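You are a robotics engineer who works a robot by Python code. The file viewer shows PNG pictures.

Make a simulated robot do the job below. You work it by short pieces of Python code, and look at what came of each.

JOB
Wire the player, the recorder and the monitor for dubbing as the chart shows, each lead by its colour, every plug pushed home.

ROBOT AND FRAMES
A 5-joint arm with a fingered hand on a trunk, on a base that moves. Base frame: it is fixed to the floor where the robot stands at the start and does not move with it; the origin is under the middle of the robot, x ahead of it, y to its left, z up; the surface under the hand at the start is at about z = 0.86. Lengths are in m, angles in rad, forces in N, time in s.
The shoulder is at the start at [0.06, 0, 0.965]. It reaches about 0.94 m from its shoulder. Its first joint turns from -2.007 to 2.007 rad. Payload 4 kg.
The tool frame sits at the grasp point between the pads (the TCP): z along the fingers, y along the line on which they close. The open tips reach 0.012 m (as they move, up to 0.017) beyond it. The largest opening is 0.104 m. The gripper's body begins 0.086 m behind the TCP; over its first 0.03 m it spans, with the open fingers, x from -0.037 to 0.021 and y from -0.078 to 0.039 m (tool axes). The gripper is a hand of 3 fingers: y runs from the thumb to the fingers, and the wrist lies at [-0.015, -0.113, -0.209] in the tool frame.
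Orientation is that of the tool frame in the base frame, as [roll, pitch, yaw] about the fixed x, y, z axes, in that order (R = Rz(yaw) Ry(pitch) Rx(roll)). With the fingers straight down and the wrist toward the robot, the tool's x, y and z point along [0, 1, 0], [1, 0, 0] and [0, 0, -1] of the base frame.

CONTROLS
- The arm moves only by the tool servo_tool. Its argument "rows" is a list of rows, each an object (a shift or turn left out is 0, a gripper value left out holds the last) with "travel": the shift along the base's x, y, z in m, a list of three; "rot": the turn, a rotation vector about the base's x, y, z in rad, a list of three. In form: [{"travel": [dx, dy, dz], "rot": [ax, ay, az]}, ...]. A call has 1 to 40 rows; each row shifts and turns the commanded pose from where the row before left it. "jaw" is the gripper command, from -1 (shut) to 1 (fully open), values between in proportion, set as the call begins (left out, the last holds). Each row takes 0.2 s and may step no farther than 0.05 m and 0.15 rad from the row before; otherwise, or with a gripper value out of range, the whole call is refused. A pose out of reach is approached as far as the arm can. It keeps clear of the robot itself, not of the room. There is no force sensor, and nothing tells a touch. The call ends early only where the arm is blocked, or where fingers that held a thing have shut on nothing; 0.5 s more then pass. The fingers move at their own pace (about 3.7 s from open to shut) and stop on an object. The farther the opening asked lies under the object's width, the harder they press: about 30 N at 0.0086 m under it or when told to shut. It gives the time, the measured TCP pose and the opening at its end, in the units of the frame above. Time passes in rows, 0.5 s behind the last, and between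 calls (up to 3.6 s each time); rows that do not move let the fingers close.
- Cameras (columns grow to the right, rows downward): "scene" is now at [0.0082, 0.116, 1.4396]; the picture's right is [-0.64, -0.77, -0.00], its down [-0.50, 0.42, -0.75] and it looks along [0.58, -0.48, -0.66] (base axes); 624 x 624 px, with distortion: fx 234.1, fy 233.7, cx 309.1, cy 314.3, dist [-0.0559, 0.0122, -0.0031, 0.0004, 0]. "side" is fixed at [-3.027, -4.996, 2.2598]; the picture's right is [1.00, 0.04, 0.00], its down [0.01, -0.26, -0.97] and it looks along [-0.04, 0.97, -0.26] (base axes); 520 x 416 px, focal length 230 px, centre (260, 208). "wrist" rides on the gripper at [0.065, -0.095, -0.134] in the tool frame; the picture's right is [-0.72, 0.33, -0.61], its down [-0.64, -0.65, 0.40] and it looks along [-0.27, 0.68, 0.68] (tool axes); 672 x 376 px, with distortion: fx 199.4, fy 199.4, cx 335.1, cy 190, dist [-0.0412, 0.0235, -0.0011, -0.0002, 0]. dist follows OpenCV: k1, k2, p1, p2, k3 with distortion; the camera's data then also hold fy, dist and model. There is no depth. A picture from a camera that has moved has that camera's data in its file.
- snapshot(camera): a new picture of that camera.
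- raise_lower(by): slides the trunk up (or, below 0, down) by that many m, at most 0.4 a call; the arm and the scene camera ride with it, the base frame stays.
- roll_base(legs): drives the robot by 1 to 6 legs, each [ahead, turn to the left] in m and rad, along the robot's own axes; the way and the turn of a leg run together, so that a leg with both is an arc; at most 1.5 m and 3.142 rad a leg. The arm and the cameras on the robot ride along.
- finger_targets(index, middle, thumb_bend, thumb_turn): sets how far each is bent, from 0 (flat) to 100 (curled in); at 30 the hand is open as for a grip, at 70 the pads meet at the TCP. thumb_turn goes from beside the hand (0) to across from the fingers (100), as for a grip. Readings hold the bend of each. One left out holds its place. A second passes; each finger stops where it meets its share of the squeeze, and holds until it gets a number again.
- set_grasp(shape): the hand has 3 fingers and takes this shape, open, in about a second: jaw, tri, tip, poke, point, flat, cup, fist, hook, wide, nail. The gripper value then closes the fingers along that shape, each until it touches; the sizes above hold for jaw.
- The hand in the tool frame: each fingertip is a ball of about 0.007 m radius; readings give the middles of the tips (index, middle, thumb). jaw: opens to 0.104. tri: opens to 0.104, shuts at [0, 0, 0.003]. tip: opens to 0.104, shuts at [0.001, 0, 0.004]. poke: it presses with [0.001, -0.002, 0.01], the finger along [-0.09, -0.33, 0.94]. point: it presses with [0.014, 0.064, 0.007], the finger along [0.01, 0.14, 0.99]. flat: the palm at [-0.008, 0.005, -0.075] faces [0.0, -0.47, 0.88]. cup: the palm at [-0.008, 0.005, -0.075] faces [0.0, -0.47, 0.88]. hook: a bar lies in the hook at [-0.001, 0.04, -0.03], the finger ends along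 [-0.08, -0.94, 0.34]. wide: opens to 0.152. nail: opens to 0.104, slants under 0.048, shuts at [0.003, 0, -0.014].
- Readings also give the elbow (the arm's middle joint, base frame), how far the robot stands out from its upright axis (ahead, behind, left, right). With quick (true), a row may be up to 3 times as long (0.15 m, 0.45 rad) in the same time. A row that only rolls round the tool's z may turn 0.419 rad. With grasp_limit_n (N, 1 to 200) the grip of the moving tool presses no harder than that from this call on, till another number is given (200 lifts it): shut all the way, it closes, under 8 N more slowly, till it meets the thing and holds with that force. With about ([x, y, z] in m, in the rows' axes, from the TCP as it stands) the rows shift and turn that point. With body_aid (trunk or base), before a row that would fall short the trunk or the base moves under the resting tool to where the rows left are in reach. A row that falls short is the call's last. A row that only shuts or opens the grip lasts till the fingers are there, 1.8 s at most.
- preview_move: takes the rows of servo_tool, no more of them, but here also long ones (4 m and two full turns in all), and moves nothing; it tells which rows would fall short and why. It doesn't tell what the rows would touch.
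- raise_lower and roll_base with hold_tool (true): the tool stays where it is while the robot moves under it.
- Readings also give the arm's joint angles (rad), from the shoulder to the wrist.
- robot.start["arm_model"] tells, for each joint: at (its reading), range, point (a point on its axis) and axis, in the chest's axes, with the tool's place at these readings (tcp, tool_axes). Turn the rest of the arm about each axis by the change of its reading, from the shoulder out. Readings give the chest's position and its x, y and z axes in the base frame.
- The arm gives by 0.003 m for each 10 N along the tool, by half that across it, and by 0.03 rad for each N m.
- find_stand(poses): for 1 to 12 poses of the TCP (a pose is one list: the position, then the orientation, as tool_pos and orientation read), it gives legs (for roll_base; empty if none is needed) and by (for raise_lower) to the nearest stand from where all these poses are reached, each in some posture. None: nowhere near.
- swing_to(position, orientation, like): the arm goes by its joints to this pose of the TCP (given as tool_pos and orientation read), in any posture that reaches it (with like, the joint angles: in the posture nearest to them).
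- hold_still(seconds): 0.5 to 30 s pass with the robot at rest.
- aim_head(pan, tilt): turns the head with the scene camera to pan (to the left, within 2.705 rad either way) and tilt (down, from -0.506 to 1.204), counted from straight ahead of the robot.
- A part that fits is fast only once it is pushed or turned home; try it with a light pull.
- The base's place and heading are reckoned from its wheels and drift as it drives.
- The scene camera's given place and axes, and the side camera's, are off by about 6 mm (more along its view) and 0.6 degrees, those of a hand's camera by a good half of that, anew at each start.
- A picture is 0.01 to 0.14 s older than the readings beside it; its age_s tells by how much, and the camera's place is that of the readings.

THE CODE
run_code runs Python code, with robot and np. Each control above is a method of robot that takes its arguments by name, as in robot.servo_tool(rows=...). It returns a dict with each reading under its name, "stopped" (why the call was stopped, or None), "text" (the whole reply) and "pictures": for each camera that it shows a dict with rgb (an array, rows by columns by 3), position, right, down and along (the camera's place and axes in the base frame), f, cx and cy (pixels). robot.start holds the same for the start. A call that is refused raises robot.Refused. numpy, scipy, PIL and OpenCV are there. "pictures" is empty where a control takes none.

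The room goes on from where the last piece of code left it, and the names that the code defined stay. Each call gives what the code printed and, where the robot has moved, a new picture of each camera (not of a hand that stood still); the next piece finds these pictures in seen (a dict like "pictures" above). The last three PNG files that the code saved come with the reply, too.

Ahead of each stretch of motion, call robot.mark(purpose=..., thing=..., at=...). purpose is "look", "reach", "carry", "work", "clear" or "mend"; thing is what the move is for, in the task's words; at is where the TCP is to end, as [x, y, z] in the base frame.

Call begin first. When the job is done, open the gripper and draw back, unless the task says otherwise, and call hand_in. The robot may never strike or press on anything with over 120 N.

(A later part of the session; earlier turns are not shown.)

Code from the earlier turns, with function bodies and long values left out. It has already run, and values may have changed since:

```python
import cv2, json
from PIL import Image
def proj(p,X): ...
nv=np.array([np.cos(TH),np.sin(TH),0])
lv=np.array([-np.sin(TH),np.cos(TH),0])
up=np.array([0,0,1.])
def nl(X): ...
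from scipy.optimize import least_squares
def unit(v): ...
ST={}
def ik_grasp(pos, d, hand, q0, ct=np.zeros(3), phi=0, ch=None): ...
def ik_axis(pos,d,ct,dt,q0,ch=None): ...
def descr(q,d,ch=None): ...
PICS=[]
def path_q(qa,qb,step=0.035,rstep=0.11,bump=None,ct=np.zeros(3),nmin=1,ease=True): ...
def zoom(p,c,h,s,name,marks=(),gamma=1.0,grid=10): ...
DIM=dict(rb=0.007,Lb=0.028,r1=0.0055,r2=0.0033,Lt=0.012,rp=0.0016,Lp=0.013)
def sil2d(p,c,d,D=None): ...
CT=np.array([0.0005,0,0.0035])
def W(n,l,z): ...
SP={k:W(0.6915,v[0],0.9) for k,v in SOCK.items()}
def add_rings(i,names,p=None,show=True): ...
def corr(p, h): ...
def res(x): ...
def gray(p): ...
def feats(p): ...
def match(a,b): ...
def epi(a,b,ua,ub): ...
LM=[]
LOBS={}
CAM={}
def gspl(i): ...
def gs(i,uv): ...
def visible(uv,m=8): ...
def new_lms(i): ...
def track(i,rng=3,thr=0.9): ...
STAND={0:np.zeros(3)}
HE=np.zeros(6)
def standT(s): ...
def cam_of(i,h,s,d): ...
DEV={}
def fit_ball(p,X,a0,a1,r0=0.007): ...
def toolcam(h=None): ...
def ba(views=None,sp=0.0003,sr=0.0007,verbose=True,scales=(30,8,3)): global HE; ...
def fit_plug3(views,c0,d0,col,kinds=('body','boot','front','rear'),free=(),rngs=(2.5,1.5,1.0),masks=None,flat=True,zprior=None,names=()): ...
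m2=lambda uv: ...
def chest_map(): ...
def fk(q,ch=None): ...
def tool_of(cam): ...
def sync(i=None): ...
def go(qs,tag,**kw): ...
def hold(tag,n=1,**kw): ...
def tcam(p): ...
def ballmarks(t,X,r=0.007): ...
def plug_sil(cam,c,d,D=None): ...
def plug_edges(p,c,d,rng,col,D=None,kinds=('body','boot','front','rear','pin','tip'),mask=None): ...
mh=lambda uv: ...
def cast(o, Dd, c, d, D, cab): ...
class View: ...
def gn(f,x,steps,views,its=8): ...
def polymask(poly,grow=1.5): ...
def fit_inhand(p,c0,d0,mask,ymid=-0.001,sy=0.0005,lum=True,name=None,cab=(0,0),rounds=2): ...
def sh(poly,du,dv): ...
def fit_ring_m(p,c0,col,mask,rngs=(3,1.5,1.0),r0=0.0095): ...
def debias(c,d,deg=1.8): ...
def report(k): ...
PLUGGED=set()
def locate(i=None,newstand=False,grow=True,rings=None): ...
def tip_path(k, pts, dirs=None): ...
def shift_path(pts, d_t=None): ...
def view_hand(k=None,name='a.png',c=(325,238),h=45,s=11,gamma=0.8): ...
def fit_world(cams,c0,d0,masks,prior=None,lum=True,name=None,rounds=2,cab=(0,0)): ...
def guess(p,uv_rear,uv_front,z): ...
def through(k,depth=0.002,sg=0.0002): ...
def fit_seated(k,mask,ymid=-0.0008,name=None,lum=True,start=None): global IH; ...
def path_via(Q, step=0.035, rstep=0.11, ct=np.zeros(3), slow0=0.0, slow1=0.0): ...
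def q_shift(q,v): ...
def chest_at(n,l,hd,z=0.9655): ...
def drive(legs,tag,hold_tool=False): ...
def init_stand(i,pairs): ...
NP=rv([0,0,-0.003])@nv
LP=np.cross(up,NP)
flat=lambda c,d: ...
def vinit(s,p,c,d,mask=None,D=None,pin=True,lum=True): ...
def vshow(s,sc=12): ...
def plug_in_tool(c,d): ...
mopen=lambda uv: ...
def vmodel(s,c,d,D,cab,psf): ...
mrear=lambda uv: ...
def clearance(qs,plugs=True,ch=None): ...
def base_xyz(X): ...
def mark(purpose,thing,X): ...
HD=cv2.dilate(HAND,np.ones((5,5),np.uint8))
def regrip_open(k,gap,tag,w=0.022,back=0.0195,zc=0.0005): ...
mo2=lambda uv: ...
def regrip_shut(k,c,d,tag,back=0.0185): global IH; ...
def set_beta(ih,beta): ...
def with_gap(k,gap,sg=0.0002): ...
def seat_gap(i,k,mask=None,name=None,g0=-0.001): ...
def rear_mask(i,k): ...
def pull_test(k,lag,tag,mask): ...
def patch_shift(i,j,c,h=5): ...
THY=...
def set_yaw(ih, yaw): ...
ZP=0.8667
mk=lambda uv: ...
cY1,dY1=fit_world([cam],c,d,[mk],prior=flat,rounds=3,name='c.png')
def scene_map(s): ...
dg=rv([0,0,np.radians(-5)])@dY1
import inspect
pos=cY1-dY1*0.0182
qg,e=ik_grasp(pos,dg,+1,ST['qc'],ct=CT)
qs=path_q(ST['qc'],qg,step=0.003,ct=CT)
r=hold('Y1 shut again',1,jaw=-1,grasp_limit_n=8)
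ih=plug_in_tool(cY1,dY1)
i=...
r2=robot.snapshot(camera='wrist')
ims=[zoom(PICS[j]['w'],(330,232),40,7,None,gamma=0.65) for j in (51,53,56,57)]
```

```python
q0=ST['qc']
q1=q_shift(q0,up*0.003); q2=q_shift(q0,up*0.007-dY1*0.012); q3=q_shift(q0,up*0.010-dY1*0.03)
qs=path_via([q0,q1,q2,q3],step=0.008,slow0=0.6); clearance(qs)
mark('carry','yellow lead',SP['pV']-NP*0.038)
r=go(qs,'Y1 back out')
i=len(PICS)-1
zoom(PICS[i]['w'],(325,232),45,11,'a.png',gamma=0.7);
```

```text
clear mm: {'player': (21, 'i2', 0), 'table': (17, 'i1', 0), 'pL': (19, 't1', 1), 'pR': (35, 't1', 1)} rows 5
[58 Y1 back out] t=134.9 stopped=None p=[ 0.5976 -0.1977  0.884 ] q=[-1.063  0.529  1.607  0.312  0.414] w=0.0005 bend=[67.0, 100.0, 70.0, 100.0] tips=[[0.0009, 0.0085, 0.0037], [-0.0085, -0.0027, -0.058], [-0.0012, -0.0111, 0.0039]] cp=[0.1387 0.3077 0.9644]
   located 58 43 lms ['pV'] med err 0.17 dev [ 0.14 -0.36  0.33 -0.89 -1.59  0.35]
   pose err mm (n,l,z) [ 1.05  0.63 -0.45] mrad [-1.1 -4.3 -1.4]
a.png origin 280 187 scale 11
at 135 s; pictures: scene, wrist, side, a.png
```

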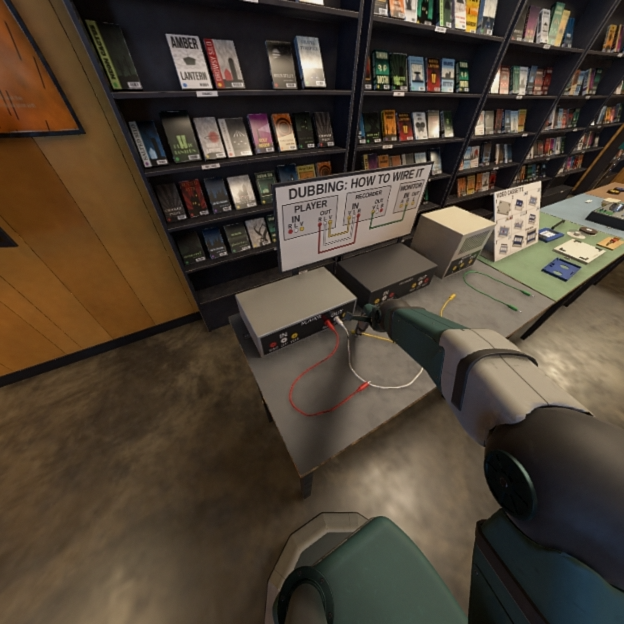

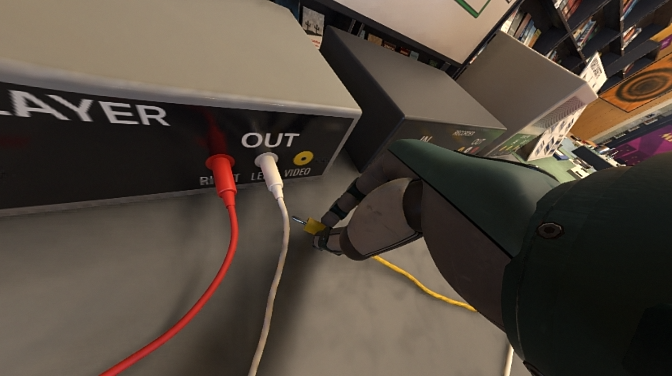

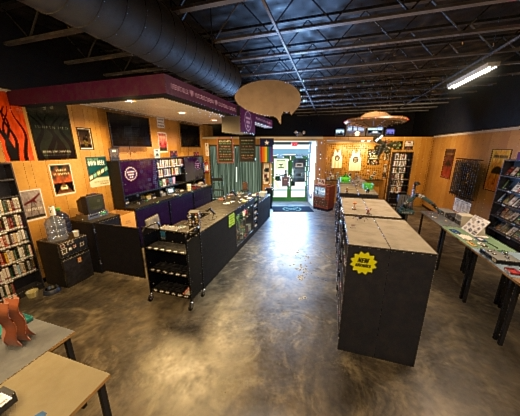

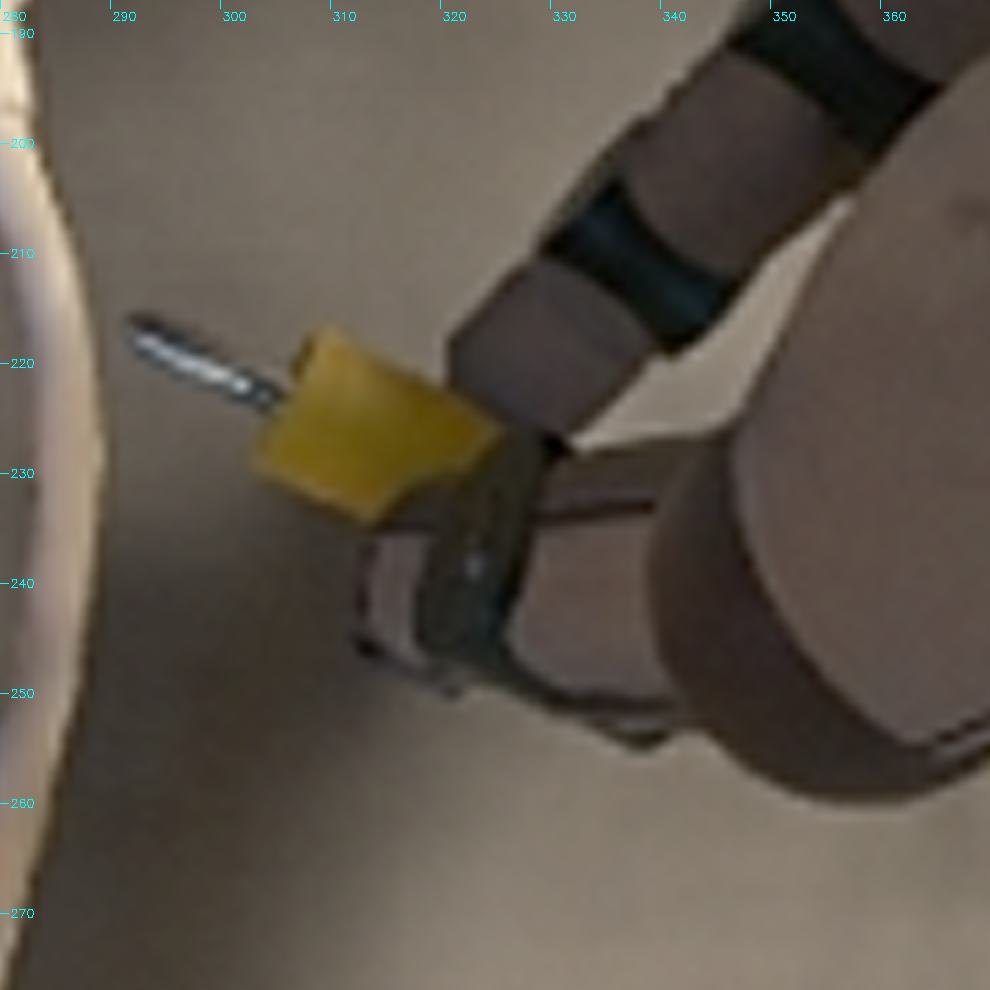

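```python
print(THY)
THY2=[(312,236),(316,231),(321,229),(325,226),(320.5,222),(320.5,217),(329,208),(350,185),(420,185),(420,270),(312,270)]
mY2=polymask(THY2)
ih0=ih
for ym in (-0.0006,-0.0013,-0.002):
    IH=fit_inhand(PICS[58]['w'],ih0[0],ih0[1],mY2,ymid=ym,sy=0.00005,name='b.png')
# pose as it lay on the table at the moment of shutting
mY3=lambda uv:mY2(uv)&(uv[:,0]<317)
c57,d57=fit_world([CAM[57]],cY1,dY1,[mY3],prior=flat,name='c.png')
p57,R57=tool_of(CAM[57]); ih57=((c57-p57)@R57,d57@R57); print(ih57, 'beta',np.degrees(np.arcsin(ih57[1][2])),'yaw',np.degrees(np.arcsin(ih57[1][1])),'tip',(ih57[0]+ih57[1]*DIM['Lp'])*1e3)
```

```text
[(311, 250), (311, 238), (312.5, 232.5), (316, 229.3), (319.5, 227.7), (322.5, 227.5), (325.5, 225), (330, 224), (333, 226), (344, 226), (350, 208), (380, 208), (380, 270)]
in hand: pinch pt mm [-0.3  -0.6   5.89] front 17.4 d [ 0.9487 -0.1395  0.2837] beta 16.5 yaw -8.0 tip mm [28.38 -4.82 14.47] tip px [292.4424 217.0102] sd 1.83 sig [0.08 0.04 0.04 0.44 0.1 ]
in hand: pinch pt mm [-0.01 -1.3   4.53] front 17.5 d [ 0.9446 -0.1314  0.3008] beta 17.5 yaw -7.6 tip mm [28.64 -5.29 13.65] tip px [292.3912 216.9343] sd 1.82 sig [0.08 0.04 0.04 0.44 0.11]
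in hand: pinch pt mm [ 0.28 -2.    3.28] front 17.7 d [ 0.9453 -0.1353  0.2968] beta 17.3 yaw -7.8 tip mm [29.08 -6.12 12.32] tip px [292.254  216.8597] sd 1.82 sig [0.07 0.04 0.04 0.43 0.1 ]
plug front nl [0.6566 0.0163 0.8667] tip [0.6646 0.0263 0.8667] yaw 51.5 pitch 0.0 sd 1.65
(array([ 0.0163, -0.0026,  0.0119]), array([ 0.9611, -0.1124,  0.2524])) beta 14.620419864540727 yaw -6.45386379822041 tip [28.6447 -4.0133 15.1794]
at 135 s; pictures: b.png, c.png
```

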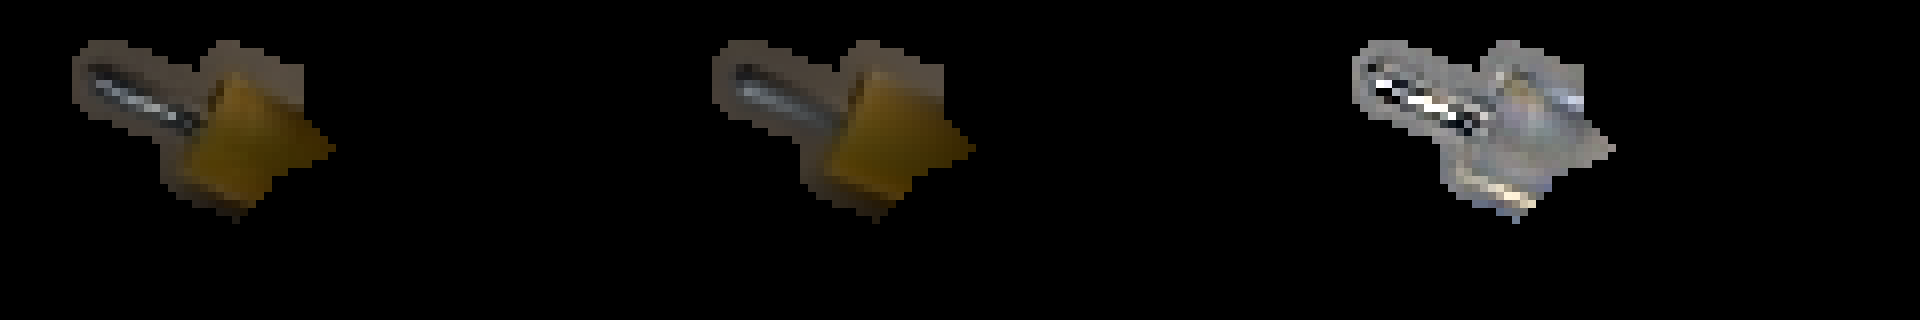

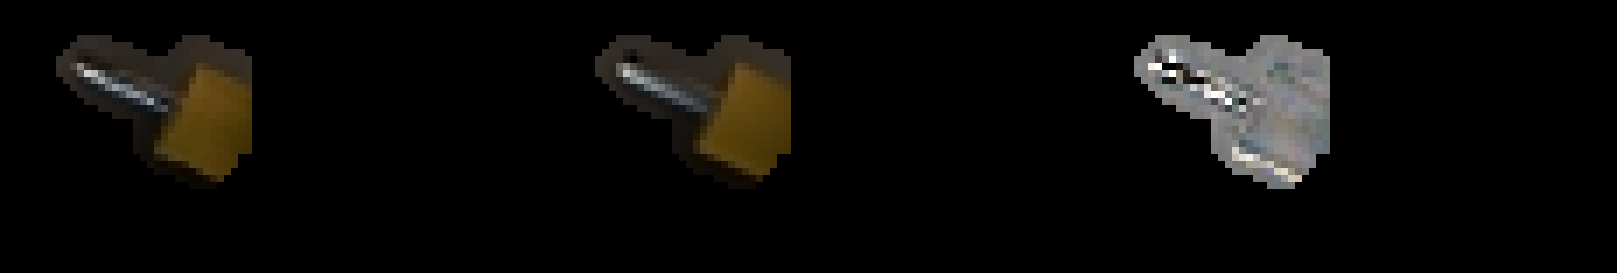

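```python
def on_ray(ih,px,ypinch):
    # keep the direction, put the tip on the ray of px, and the pinch at tool y = ypinch
    t=toolcam(); c,d=ih
    def f(x):
        c2=x-d*DIM['Lp']; g=c2+d*((CT-c2)@d)
        return np.r_[proj(t,x)[0]-px,(g[1]-ypinch)*1e3]
    x=least_squares(f,c+d*DIM['Lp'],x_scale=1e-3).x; c2=x-d*DIM['Lp']; g=c2+d*((CT-c2)@d)
    print('tip mm',np.round(x*1e3,2),'pinch',np.round(g*1e3,2)); return c2,d
print(proj(toolcam(),ih57[0]+ih57[1]*DIM['Lp']))
d_=unit(ih57[1]+np.array([0,-0.008,0.012]))
IH=on_ray((ih57[0],d_),np.array([292.4,217.0]),-0.0010)
tip_t=IH[0]+IH[1]*DIM['Lp']
for o in (-20,-12,-6,0,6):
    q,e=ik_axis(SP['pV']+NP*o*1e-3,NP,tip_t,IH[1],np.array([-1.06,0.62,1.43,0.48,1.42])); print(o,e,descr(q,NP)); clearance([q,q])
qp,e=ik_axis(SP['pV']-NP*0.014,NP,tip_t,IH[1],q)
qs=path_q(ST['qc'],qp,step=0.02,rstep=0.13,ct=CT); clearance(qs)
for q in qs: 
    p,R=fk(q); print(nl(p+R@tip_t)[0],nl(p)[0])
```

```text
[[292.2641 216.3961]]
tip mm [28.34 -4.62 14.82] pinch [-0.55 -1.    6.88]
-20 1.1112799569445997e-10 q=[-1.056  0.788  0.999  1.196  1.316] beta=15.3 phi=34.3 cam=[ 0.6783 -0.0291  1.0782]
clear mm: {'player': (41, 't0', 0), 'table': (35, 'i1', 0), 'pL': (20, 't0', 0), 'pR': (50, 't0', 0)} rows 1
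-12 6.460976198496837e-10 q=[-1.062  0.818  0.946  1.219  1.322] beta=15.3 phi=34.3 cam=[ 0.6863 -0.0294  1.0782]
clear mm: {'player': (33, 't0', 0), 'rec': (57, 'i3', 0), 'table': (35, 'i1', 0), 'pL': (16, 't0', 0), 'pR': (49, 't0', 0)} rows 1
-6 2.6296206323550564e-09 q=[-1.067  0.842  0.903  1.238  1.326] beta=15.3 phi=34.4 cam=[ 0.6923 -0.0295  1.0781]
clear mm: {'player': (27, 't0', 0), 'rec': (52, 'i3', 0), 'table': (35, 'i1', 0), 'pL': (15, 't0', 0), 'pR': (48, 't0', 0)} rows 1
0 1.15878819872961e-08 q=[-1.071  0.868  0.858  1.259  1.33 ] beta=15.3 phi=34.4 cam=[ 0.6983 -0.0297  1.0781]
clear mm: {'player': (21, 't0', 0), 'rec': (47, 'i3', 0), 'table': (35, 'i1', 0), 'pL': (15, 't0', 0), 'pR': (48, 't0', 0)} rows 1
6 2.808864252301646e-13 q=[-1.075  0.895  0.809  1.281  1.334] beta=15.3 phi=34.5 cam=[ 0.7043 -0.0298  1.0781]
clear mm: {'player': (15, 't0', 0), 'rec': (42, 'i3', 0), 'table': (35, 'i1', 0), 'pL': (15, 't0', 0), 'pR': (48, 't0', 0)} rows 1
clear mm: {'player': (35, 't0', 11), 'rec': (55, 'i3', 7), 'table': (27, 'i1', 0), 'pL': (17, 't0', 11), 'pR': (49, 't0', 11)} rows 11
[0.6468 0.0033 0.8766] [ 0.6268 -0.0211  0.8837]
[0.6489 0.0027 0.8787] [ 0.6279 -0.0211  0.8849]
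[0.6516 0.0017 0.8814] [ 0.6294 -0.0212  0.8866]
[0.6549 0.0003 0.8844] [ 0.6312 -0.0212  0.8887]
[ 0.6585 -0.0015  0.8876] [ 0.6332 -0.0213  0.891 ]
[ 0.6622 -0.0036  0.8906] [ 0.6353 -0.0213  0.8935]
[ 0.6659 -0.006   0.8933] [ 0.6375 -0.0213  0.896 ]
[ 0.6692 -0.0085  0.8957] [ 0.6396 -0.0212  0.8985]
[ 0.6721 -0.011   0.8976] [ 0.6416 -0.0212  0.9008]
[ 0.6745 -0.0133  0.899 ] [ 0.6434 -0.0211  0.9029]
[ 0.6763 -0.0152  0.9001] [ 0.6449 -0.0211  0.9046]
[ 0.6776 -0.0166  0.9008] [ 0.646  -0.021   0.9059]
at 135 s; pictures: none, as the robot has not moved
```

```python
qa,e=ik_axis(SP['pV']-NP*0.016,NP,tip_t,IH[1],qp); qb,e=ik_axis(SP['pV']-NP*0.008,NP,tip_t,IH[1],qa)
qs=path_via([ST['qc'],qa,qb],step=0.02,rstep=0.125,ct=CT,slow0=0.5,slow1=1.2); clearance(qs)
mark('carry','yellow lead',fk(qb)[0])
r=go(qs,'Y1 pre2')
report('pV')
view_hand('pV',c=(305,225),h=50,s=10,gamma=0.7)
```

```text
clear mm: {'player': (29, 't0', 16), 'rec': (53, 'i3', 16), 'table': (27, 'i1', 0), 'pL': (15, 't0', 16), 'pR': (48, 't0', 16)} rows 16
[59 Y1 pre2] t=138.5 stopped=None p=[ 0.6197 -0.206   0.9044] q=[-1.065  0.831  0.929  1.225  1.321] w=0.0005 bend=[67.0, 100.0, 70.0, 100.0] tips=[[0.0009, 0.0085, 0.0037], [-0.0085, -0.0027, -0.058], [-0.0012, -0.0111, 0.0039]] cp=[0.1388 0.3076 0.9644]
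   located 59 0 lms [] med err -1.00 dev [0. 0. 0. 0. 0. 0.]
   pose err mm (n,l,z) [-2.03 -0.76 -0.89] mrad [0.8 1.2 0.2]
tip rel pV: n -10.03 l -0.76 z -0.93 mm; yaw 0.0 pitch -0.1 deg
a.png origin 255 175 scale 10
at 138 s; pictures: scene, wrist, side, a.png
```

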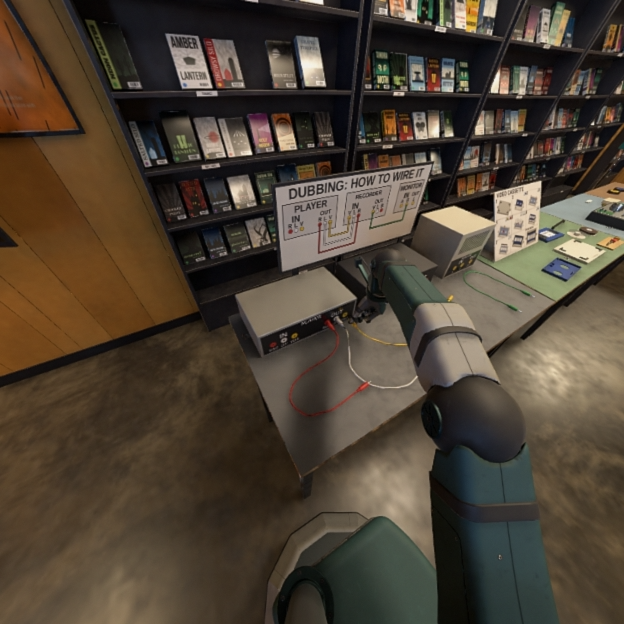

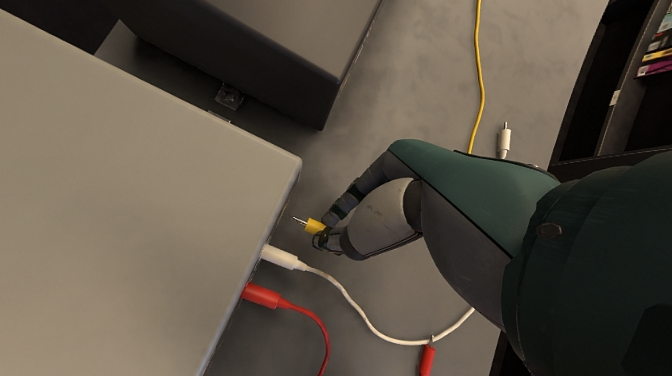

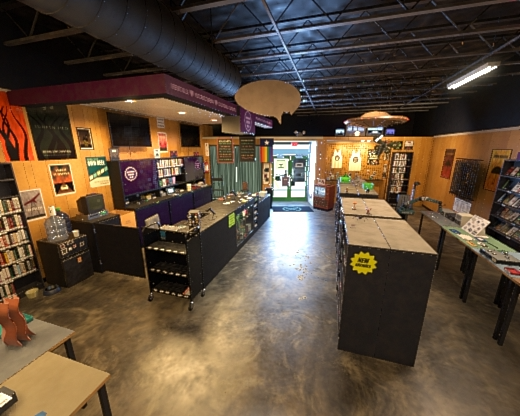

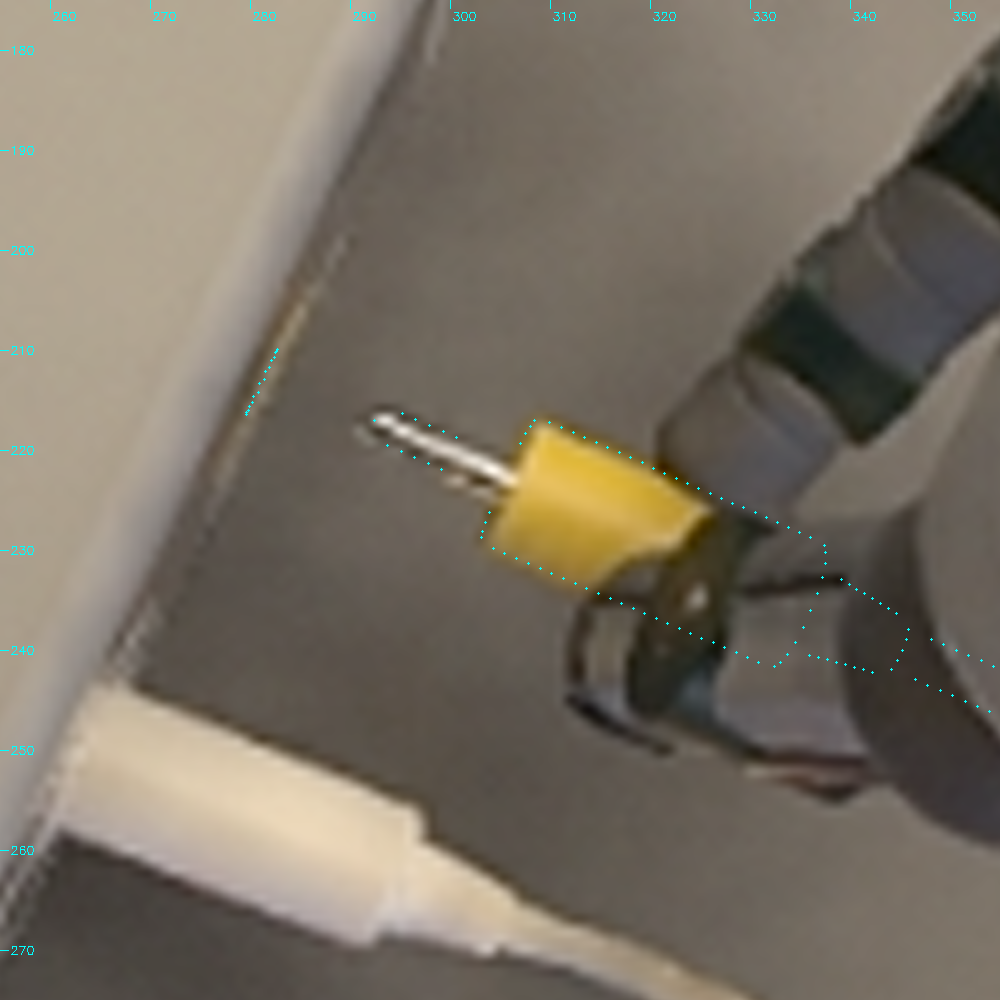

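```python
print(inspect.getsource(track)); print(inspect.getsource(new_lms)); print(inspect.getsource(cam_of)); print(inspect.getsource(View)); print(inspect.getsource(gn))
i=59
for k in('pL','pR'):
    m=lambda uv,k=k:((uv-proj(CAM[i],SP[k]-NP*0.005)[0])@(proj(CAM[i],SP[k])[0]-proj(CAM[i],SP[k]-NP*0.02)[0])<0)
    c,d=fit_world([CAM[i]],SP[k],NP,[m],prior=lambda c,d:[(c[2]-SP[k][2])/0.00005,d[2]/0.001],name='b.png' if k=='pL' else 'c.png')
    print(k,(c-SP[k])@NP*1e3,(c-d*0.014-SP[k])@LP*1e3)
```

```text
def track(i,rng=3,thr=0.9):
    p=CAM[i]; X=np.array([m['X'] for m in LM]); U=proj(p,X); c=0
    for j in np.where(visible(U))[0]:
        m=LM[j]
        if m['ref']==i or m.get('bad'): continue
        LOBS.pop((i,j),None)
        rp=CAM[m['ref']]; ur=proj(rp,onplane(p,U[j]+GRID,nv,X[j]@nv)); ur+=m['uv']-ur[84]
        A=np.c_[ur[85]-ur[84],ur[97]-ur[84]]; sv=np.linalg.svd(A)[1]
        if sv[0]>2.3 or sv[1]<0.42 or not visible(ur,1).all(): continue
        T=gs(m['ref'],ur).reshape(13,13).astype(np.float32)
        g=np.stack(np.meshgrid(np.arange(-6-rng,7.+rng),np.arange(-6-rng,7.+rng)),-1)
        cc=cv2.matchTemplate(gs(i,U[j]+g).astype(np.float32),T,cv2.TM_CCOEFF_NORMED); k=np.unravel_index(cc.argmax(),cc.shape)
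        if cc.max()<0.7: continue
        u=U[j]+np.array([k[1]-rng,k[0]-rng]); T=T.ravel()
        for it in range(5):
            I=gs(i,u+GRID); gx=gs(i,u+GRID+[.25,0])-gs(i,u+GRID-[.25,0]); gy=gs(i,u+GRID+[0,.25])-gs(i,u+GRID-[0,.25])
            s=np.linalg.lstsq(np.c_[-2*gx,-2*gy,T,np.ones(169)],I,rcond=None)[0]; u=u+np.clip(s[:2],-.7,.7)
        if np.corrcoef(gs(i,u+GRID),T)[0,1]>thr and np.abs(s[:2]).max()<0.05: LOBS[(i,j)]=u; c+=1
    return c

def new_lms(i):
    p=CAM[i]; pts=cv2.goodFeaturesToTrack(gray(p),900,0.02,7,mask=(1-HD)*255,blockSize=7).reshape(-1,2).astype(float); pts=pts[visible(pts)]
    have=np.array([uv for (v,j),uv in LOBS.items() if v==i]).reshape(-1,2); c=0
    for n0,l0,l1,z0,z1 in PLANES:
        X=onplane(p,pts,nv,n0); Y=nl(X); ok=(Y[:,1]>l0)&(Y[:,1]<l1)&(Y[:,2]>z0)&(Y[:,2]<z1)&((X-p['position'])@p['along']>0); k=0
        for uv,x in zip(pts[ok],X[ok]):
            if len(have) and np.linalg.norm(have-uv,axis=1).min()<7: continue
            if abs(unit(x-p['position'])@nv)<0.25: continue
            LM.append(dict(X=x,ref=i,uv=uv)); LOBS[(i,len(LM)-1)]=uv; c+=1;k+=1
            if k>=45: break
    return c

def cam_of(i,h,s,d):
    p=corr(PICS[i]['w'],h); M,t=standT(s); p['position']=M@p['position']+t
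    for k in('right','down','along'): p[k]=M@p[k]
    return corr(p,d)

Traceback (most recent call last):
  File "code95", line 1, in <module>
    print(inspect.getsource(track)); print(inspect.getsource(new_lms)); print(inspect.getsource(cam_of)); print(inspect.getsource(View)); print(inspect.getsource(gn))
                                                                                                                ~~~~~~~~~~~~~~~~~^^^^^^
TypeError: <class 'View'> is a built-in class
at 138 s; pictures: none, as the robot has not moved
```

```python
i=59
def seated_fit(i,k,name=None,cut=0.005):
    a,b,c0=proj(CAM[i],[SP[k],SP[k]-NP*0.02,SP[k]-NP*cut]); m=lambda uv:((uv-c0)@(a-b)<0)&(HD[np.clip(uv[:,1].astype(int),0,375),np.clip(uv[:,0].astype(int),0,671)]==0)
    c,d=fit_world([CAM[i]],SP[k],NP,[m],prior=lambda c,d:[(c[2]-SP[k][2])/0.00005,d[2]/0.001],name=name)
    print('  ',i,k,'n %.2f l %.2f'%((c-SP[k])@NP*1e3,(c-d*0.014-SP[k])@LP*1e3)); return c,d
for k in('pL','pR'): seated_fit(59,k)
def ortho(i,n0,n1,l0,l1,z,s=2000):
    N,L=np.meshgrid(np.arange(n1,n0,-1/s),np.arange(l1,l0,-1/s),indexing='ij'); X=np.outer(N.ravel(),nv)+np.outer(L.ravel(),lv); X[:,2]=z
    U=proj(CAM[i],X).reshape(N.shape+(2,)).astype(np.float32); return cv2.remap(CAM[i]['rgb'],U[...,0],U[...,1],cv2.INTER_CUBIC)
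ims=[ortho(j,0.36,0.72,-0.25,0.12,ZP-0.006,1500) for j in (53,55,58,59)]
Image.fromarray(np.vstack([np.hstack(ims[:2]),np.hstack(ims[2:])])).save('a.png')
print({j:np.round(DEV[j]*1e3,2) for j in range(48,60)})
```

```text
plug front nl [0.6916 0.0173 0.9008] tip [0.7044 0.0172 0.9008] yaw -0.3 pitch -0.0 sd 1.62
   59 pL n -0.10 l 0.11
plug front nl [0.6918 0.0514 0.9008] tip [0.7046 0.0514 0.9008] yaw 0.0 pitch -0.0 sd 1.67
   59 pR n 0.04 l 0.29
{48: array([ 0.2 , -0.4 , -0.16, -0.92,  0.71,  2.25]), 49: array([ 0.18, -0.45, -0.16, -0.94,  0.58,  2.32]), 50: array([ 0.15, -0.35, -0.16, -0.79,  0.74,  2.31]), 51: array([ 0.18, -0.39, -0.16, -0.88,  0.77,  2.11]), 52: array([ 0.32, -0.45,  0.6 , -1.32, -0.01,  0.96]), 53: array([-0.17,  0.32, -0.29,  0.89,  0.56,  1.04]), 54: array([-0.62,  0.14, -0.05,  0.66, -0.15,  0.77]), 55: array([ 0.48, -0.8 , -0.22,  0.1 , -0.02,  0.81]), 56: array([-0.24, -1.15,  0.62, -0.02, -1.2 ,  1.75]), 57: array([-0.38, -0.59,  0.85,  1.18, -0.31,  1.4 ]), 58: array([ 0.14, -0.36,  0.33, -0.89, -1.59,  0.35]), 59: array([0., 0., 0., 0., 0., 0.])}
at 138 s; pictures: a.png
```

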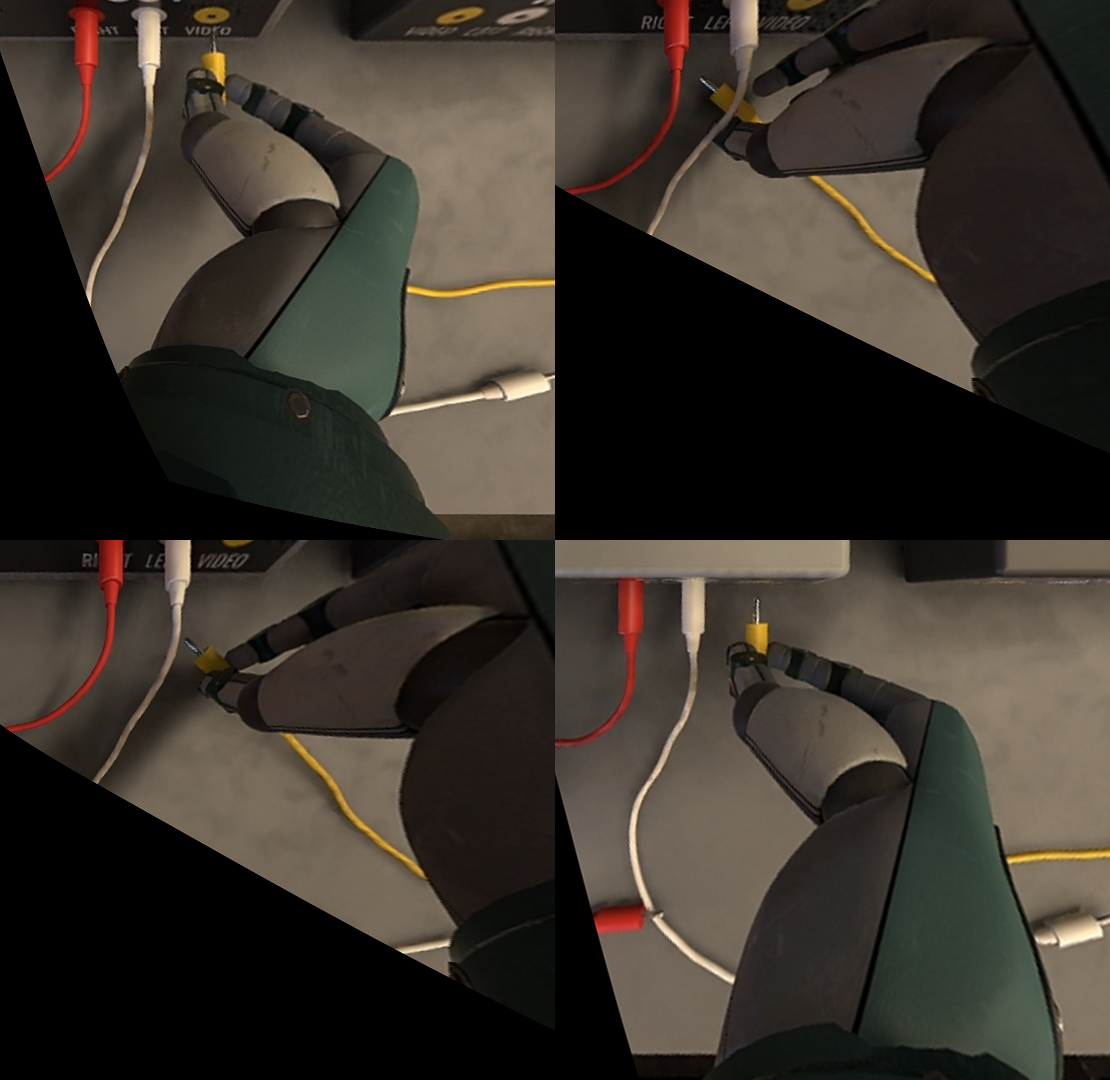

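```python
cW2,dW2=guess(CAM[59],(503,148),(507,130),ZP)
for j in (53,54,59):
    c,d=fit_world([CAM[j]],cW2,dW2,[None],prior=flat,rounds=3); print('  mid',nl(c-d*0.014)[0]*1e3,'cam',nl(CAM[j]['position'])[0])
    if j==59: cW2,dW2=c,d
ihf=fit_inhand(PICS[59]['w'],IH[0],IH[1],mY2,ymid=-0.0005,sy=0.00005,name='b.png')
ihf=fit_inhand(PICS[59]['w'],IH[0],IH[1],mY2,ymid=-0.001,sy=0.003,name='b.png')
```

```text
plug front nl [ 0.4712 -0.2326  0.8667] tip [ 0.4744 -0.245   0.8667] yaw -75.3 pitch 0.0 sd 1.62
  mid [ 467.7211 -219.0316  866.7124] cam [0.6113 0.0015 1.077 ]
plug front nl [ 0.4715 -0.2325  0.8667] tip [ 0.4747 -0.2449  0.8668] yaw -75.4 pitch 0.0 sd 1.55
  mid [ 468.0637 -218.9733  866.7376] cam [ 0.6227 -0.0017  1.0771]
plug front nl [ 0.4709 -0.2329  0.8667] tip [ 0.4741 -0.2453  0.8667] yaw -75.3 pitch -0.0 sd 1.74
  mid [ 467.4095 -219.394   866.7007] cam [ 0.6856 -0.0297  1.0768]
in hand: pinch pt mm [-0.73 -0.62  7.06] front 17.3 d [ 0.9453 -0.1144  0.3054] beta 17.8 yaw -6.6 tip mm [27.7  -4.06 16.24] tip px [292.5213 217.4731] sd 2.12 sig [0.05 0.03 0.03 0.25 0.08]
in hand: pinch pt mm [-0.55 -1.    6.88] front 17.4 d [ 0.9572 -0.1199  0.2634] beta 15.3 yaw -6.9 tip mm [28.34 -4.62 14.82] tip px [292.4 217. ] sd 2.04 sig [0.2  0.02 0.05 0.24 0.07]
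at 138 s; pictures: b.png
```

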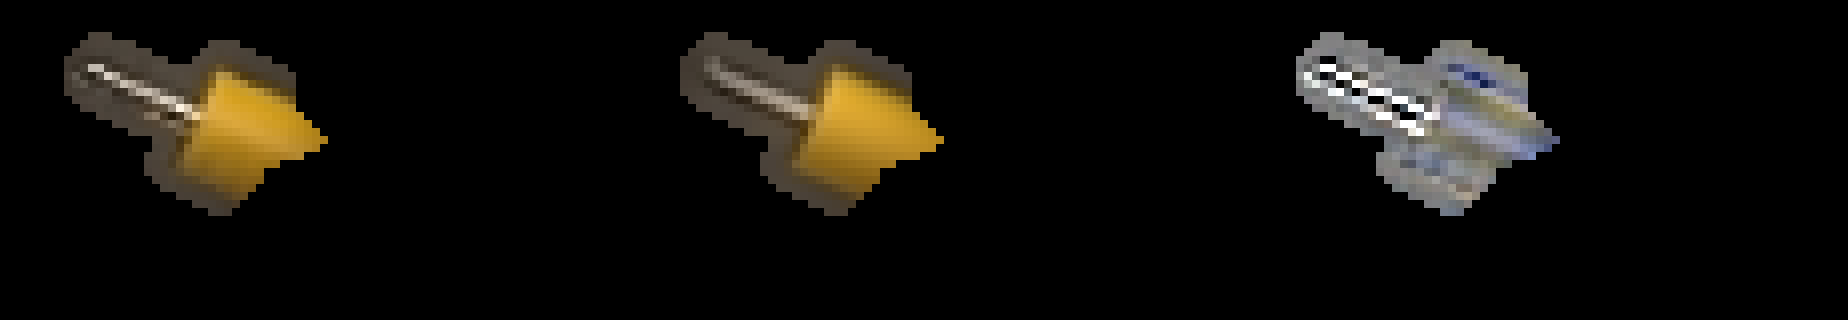

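```python
IH=on_ray((IH[0],unit(IH[1]+[0,0,0.005])),np.array([292.5,217.25]),-0.00095)
def loc_plugs(i,extra=(),ks=None):
    # refine the camera of picture i from seated plugs (and plugs lying at known places)
    X=[];U=[];S=[]
    for k in ks or sorted(PLUGGED):
        if not visible(proj(CAM[i],[SP[k]-NP*0.008,SP[k]-NP*0.03]),3).all(): continue
        c,d=seated_fit(i,k); X.append(SP[k]-NP*0.018); U.append(proj(CAM[i],c-d*0.018)[0]); S.append(0.15)
    for c0,d0 in extra:
        c,d=fit_world([CAM[i]],c0,d0,[None],prior=flat,rounds=3); X.append(c0-d0*0.014); U.append(proj(CAM[i],c-d*0.014)[0]); S.append(0.2)
    for (v,j),u in LOBS.items():
        if v==i and LM[j]['ref']!=i: X.append(LM[j]['X']);U.append(u);S.append(0.4)
    X=np.array(X);U=np.array(U);S=np.array(S)[:,None]; s0=STAND[PICS[i]['stand']]; cm=lambda x:cam_of(i,HE,s0,x)
    s=least_squares(lambda x:np.r_[((proj(cm(x),X)-U)/S).ravel(),x[:3]/0.0005,x[3:]/0.0012],np.zeros(6),x_scale=1e-3,loss='soft_l1',f_scale=2)
    CAM[i]=cm(s.x); DEV[i]=s.x.copy(); sync(i); print('   dev',np.round(s.x*1e3,2))
c53,d53=fit_world([CAM[53],CAM[54]],cW2,dW2,[None,None],prior=flat,rounds=3); cW2,dW2=c53,d53
loc_plugs(59,[(cW2,dW2)]); report('pV')
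qs=tip_path('pV',[(-6,0,0),(-3.5,0,0),(-2,0,0)])
mark('work','yellow lead',fk(tip_path('pV',[(4.8,0,0)])[-1])[0])
r=go(qs,'Y1 near2')
loc_plugs(60,[(cW2,dW2)]); report('pV')
view_hand('pV',c=(305,225),h=50,s=10,gamma=0.7)
```

```text
tip mm [28.07 -4.55 15.17] pinch [-0.63 -0.95  7.12]
plug front nl [ 0.4713 -0.2326  0.8667] tip [ 0.4745 -0.245   0.8667] yaw -75.4 pitch 0.0 sd 1.63
plug front nl [0.6916 0.0173 0.9008] tip [0.7044 0.0172 0.9008] yaw -0.3 pitch -0.0 sd 1.62
   59 pL n -0.10 l 0.11
plug front nl [0.6918 0.0514 0.9008] tip [0.7046 0.0514 0.9008] yaw 0.0 pitch -0.0 sd 1.67
   59 pR n 0.04 l 0.29
plug front nl [ 0.471  -0.2328  0.8667] tip [ 0.4742 -0.2452  0.8667] yaw -75.2 pitch 0.0 sd 1.81
   dev [-0.03 -0.04  0.34  0.13 -0.11 -0.09]
tip rel pV: n -10.20 l -0.65 z -1.63 mm; yaw 0.2 pitch -0.3 deg
[60 Y1 near2] t=139.5 stopped=None p=[ 0.6287 -0.2071  0.9064] q=[-1.072  0.855  0.88   1.241  1.328] w=0.0005 bend=[67.0, 100.0, 70.0, 100.0] tips=[[0.0009, 0.0085, 0.0037], [-0.0085, -0.0027, -0.058], [-0.0012, -0.0111, 0.0039]] cp=[0.1387 0.3077 0.9644]
   located 60 0 lms [] med err -1.00 dev [0. 0. 0. 0. 0. 0.]
   pose err mm (n,l,z) [ 0.53 -0.62  1.44] mrad [-0.5 -0.2  3.8]
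plug front nl [0.6914 0.0167 0.9008] tip [0.7042 0.0166 0.9008] yaw -0.1 pitch -0.0 sd 1.48
   60 pL n -0.24 l -0.52
plug front nl [0.6916 0.0508 0.9008] tip [0.7044 0.0508 0.9008] yaw -0.2 pitch -0.0 sd 1.52
   60 pR n -0.18 l -0.19
plug front nl [ 0.4703 -0.2344  0.8667] tip [ 0.4736 -0.2467  0.8667] yaw -74.8 pitch 0.1 sd 1.76
   dev [-0.34  0.47  0.71 -0.51 -0.8   0.32]
tip rel pV: n -1.38 l 0.10 z 0.66 mm; yaw 0.2 pitch 0.0 deg
a.png origin 255 175 scale 10
at 140 s; pictures: scene, wrist, side, a.png
```

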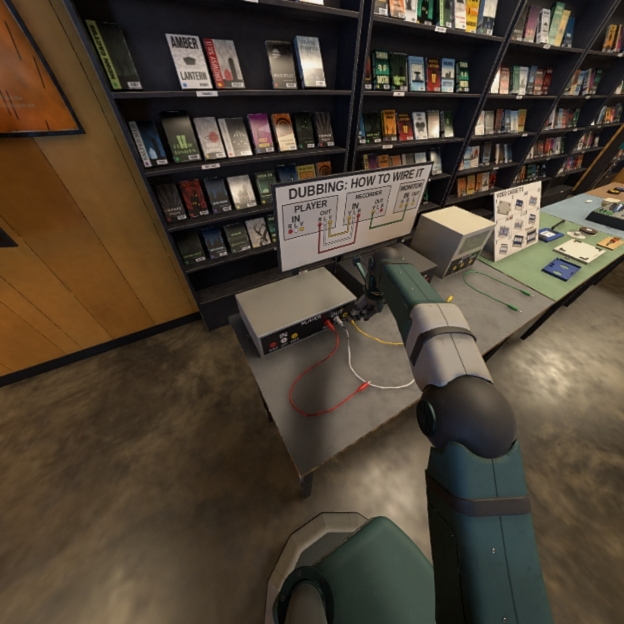

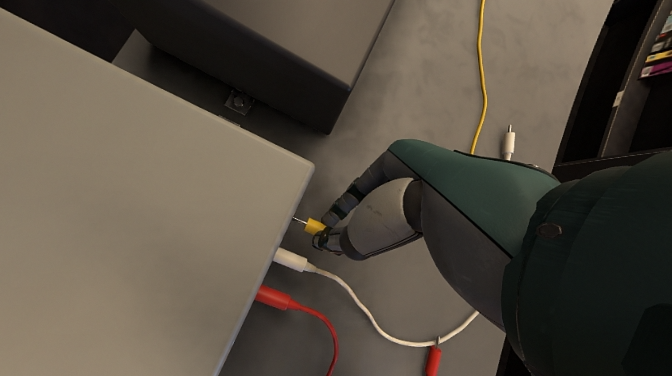

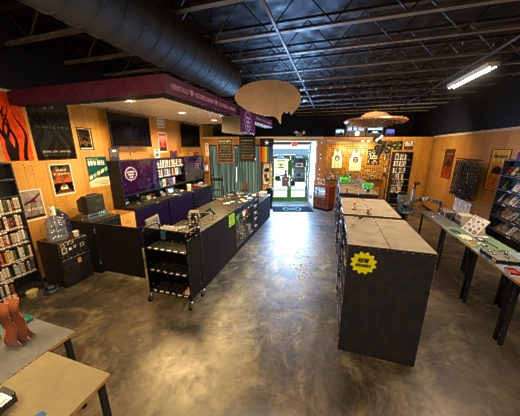

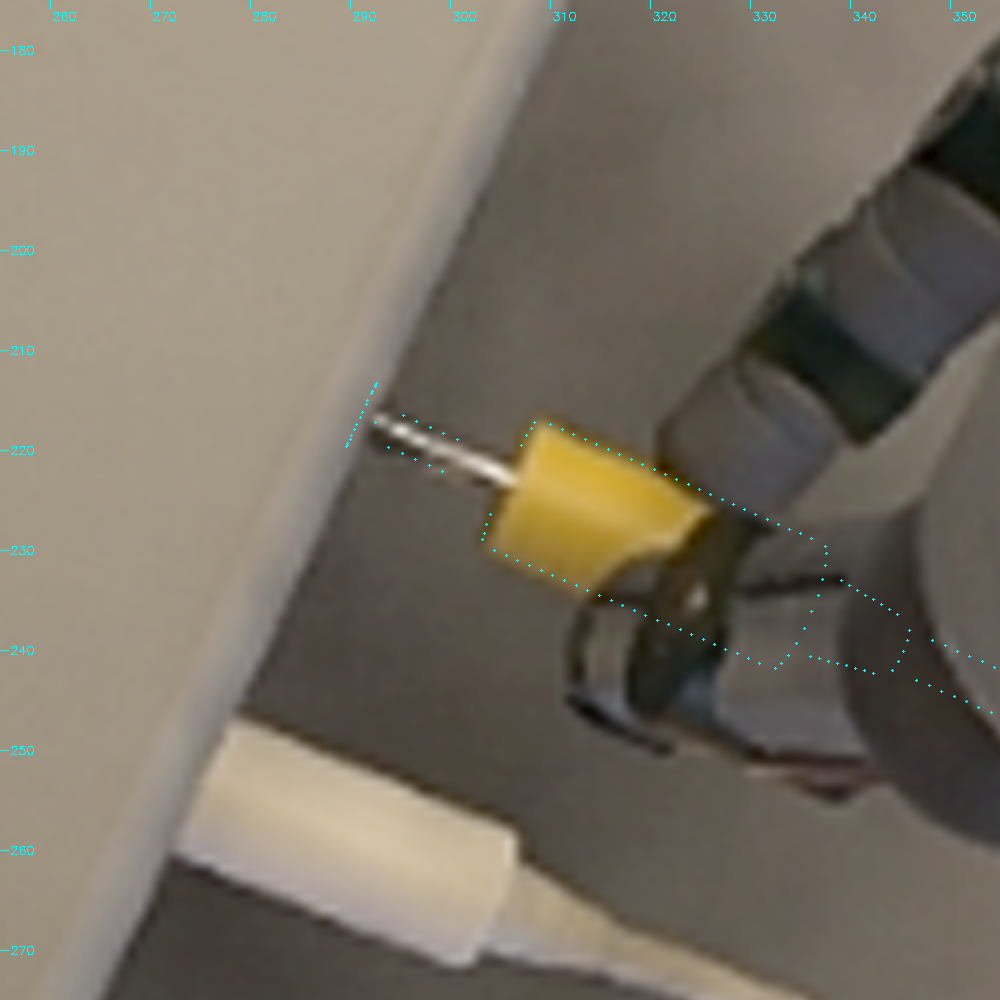

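```python
qs=tip_path('pV',[(-0.3,0,0.25),(1.2,0,0.25),(3.0,0,0.25),(4.8,0,0.25)])
r=go(qs,'Y1 half2')
loc_plugs(61,[(cW2,dW2)]); report('pV')
view_hand('pV',c=(315,228),h=45,s=11,gamma=0.7)
```

```text
[61 Y1 half2] t=141.7 stopped=None p=[ 0.6325 -0.2079  0.9066] q=[-1.075  0.881  0.838  1.264  1.34 ] w=0.0001 bend=[67.0, 100.0, 70.0, 100.0] tips=[[0.0018, 0.009, 0.0043], [-0.0085, -0.0027, -0.058], [-0.0012, -0.0111, 0.0039]] cp=[0.1385 0.3077 0.9645]
   located 61 0 lms [] med err -1.00 dev [0. 0. 0. 0. 0. 0.]
   pose err mm (n,l,z) [ 0.01  0.21 -0.12] mrad [-0.6  1.8 -5.2]
plug front nl [0.6933 0.0169 0.9008] tip [0.7061 0.0168 0.9008] yaw -0.3 pitch -0.0 sd 1.39
   61 pL n 1.67 l -0.29
plug front nl [0.6935 0.0509 0.9008] tip [0.7063 0.0508 0.9008] yaw -0.0 pitch -0.0 sd 1.50
   61 pR n 1.77 l -0.20
plug front nl [ 0.4722 -0.2332  0.8667] tip [ 0.4756 -0.2456  0.8667] yaw -74.7 pitch 0.0 sd 1.82
   dev [ 1.28  0.85  0.57 -0.78 -0.21 -1.26]
tip rel pV: n 3.17 l 0.39 z -0.26 mm; yaw -0.2 pitch -0.1 deg
a.png origin 270 183 scale 11
at 142 s; pictures: scene, wrist, side, a.png
```

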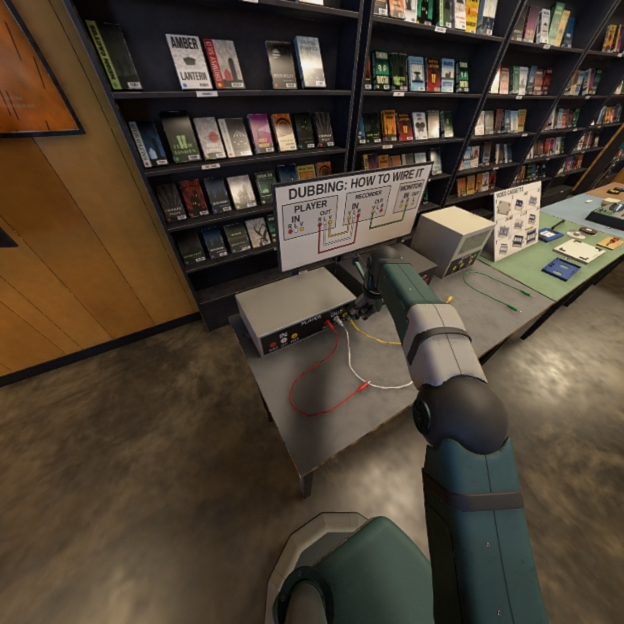

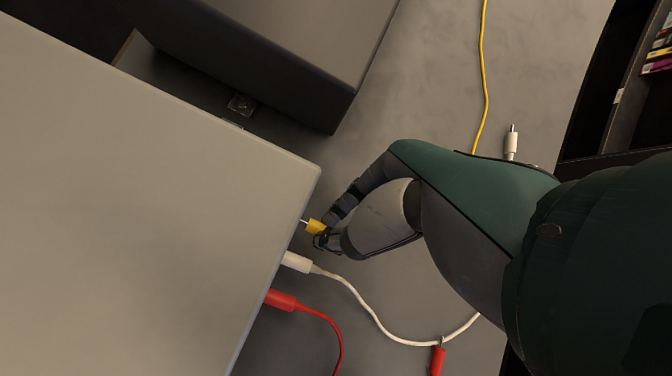

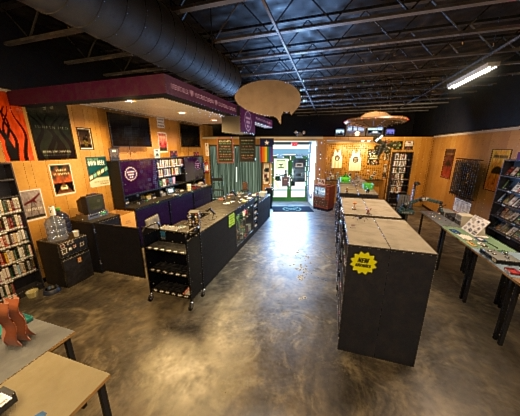

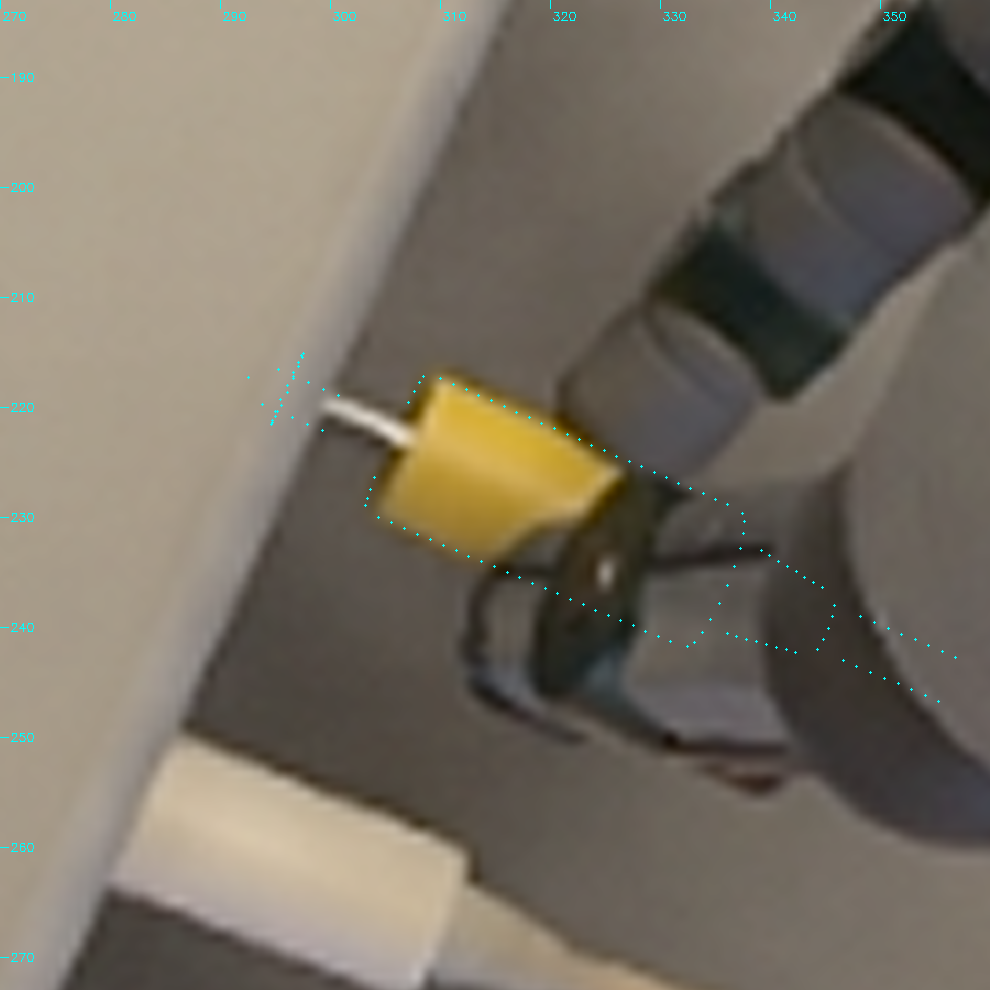

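```python
def top_mask(i,k,base=None,extra=0.0015):
    # hide what the unit's top edge covers
    e=np.array([SP[k]+LP*0.02,SP[k]-LP*0.02]); e2=e.copy(); e2[:,2]=0.943
    a,b=proj(CAM[i],e2-NP*extra); c=proj(CAM[i],SP[k]-NP*0.04)[0]; n_=np.array([-(b-a)[1],(b-a)[0]]); n_*=np.sign((c-a)@n_)
    return lambda uv:((uv-a)@n_>0)&(base(uv) if base else True)
IHa=IH
ol,oz,gap=fit_seated('pV',top_mask(61,'pV',mY2),ymid=-0.00095,name='b.png'); IH=IHa
r=go(shift_path([(0.8,0,0),(1.6,0,0)]),'Y1 nudge')
loc_plugs(62,[(cW2,dW2)]); report('pV')
view_hand('pV',c=(315,228),h=45,s=11,gamma=0.7)
ol,oz,gap=fit_seated('pV',top_mask(62,'pV',mY2),ymid=-0.00095,name='b.png')
```

```text
plug front nl [ 0.6815 -0.0162  0.9006] tip [ 0.6943 -0.0166  0.9008] yaw -1.5 pitch 0.8 sd 1.69
pinch [-0.2426 -1.1309  7.587 ] front 16.3 GAP 10.02 mm pinch off axis l 0.80 z -0.42
[62 Y1 nudge] t=142.7 stopped=None p=[ 0.6346 -0.209   0.907 ] q=[-1.077  0.89   0.82   1.271  1.34 ] w=0.0000 bend=[67.0, 100.0, 70.0, 100.0] tips=[[0.0018, 0.009, 0.0043], [-0.0085, -0.0027, -0.058], [-0.0022, -0.0109, 0.0046]] cp=[0.1384 0.3077 0.9645]
   located 62 0 lms [] med err -1.00 dev [0. 0. 0. 0. 0. 0.]
   pose err mm (n,l,z) [-0.46 -0.97  0.9 ] mrad [-0.2 -1.7 -2.3]
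plug front nl [0.6912 0.017  0.9008] tip [0.704  0.0169 0.9008] yaw -0.2 pitch -0.0 sd 1.38
   62 pL n -0.49 l -0.24
plug front nl [0.6915 0.0511 0.9008] tip [0.7043 0.051  0.9008] yaw -0.1 pitch -0.0 sd 1.54
   62 pR n -0.25 l -0.03
plug front nl [ 0.4706 -0.2327  0.8667] tip [ 0.4739 -0.245   0.8667] yaw -74.5 pitch 0.0 sd 1.87
   dev [-0.39  0.03  0.09  0.29 -0.5  -0.87]
tip rel pV: n 4.72 l -0.47 z 0.53 mm; yaw -0.3 pitch 0.0 deg
a.png origin 270 183 scale 11
plug front nl [ 0.6828 -0.0165  0.9008] tip [ 0.6956 -0.0166  0.9008] yaw -0.3 pitch -0.2 sd 1.83
pinch [-0.4659 -1.1396  7.8135] front 16.2 GAP 8.76 mm pinch off axis l 0.16 z 0.10
at 143 s; pictures: scene, wrist, side, a.png, b.png
```

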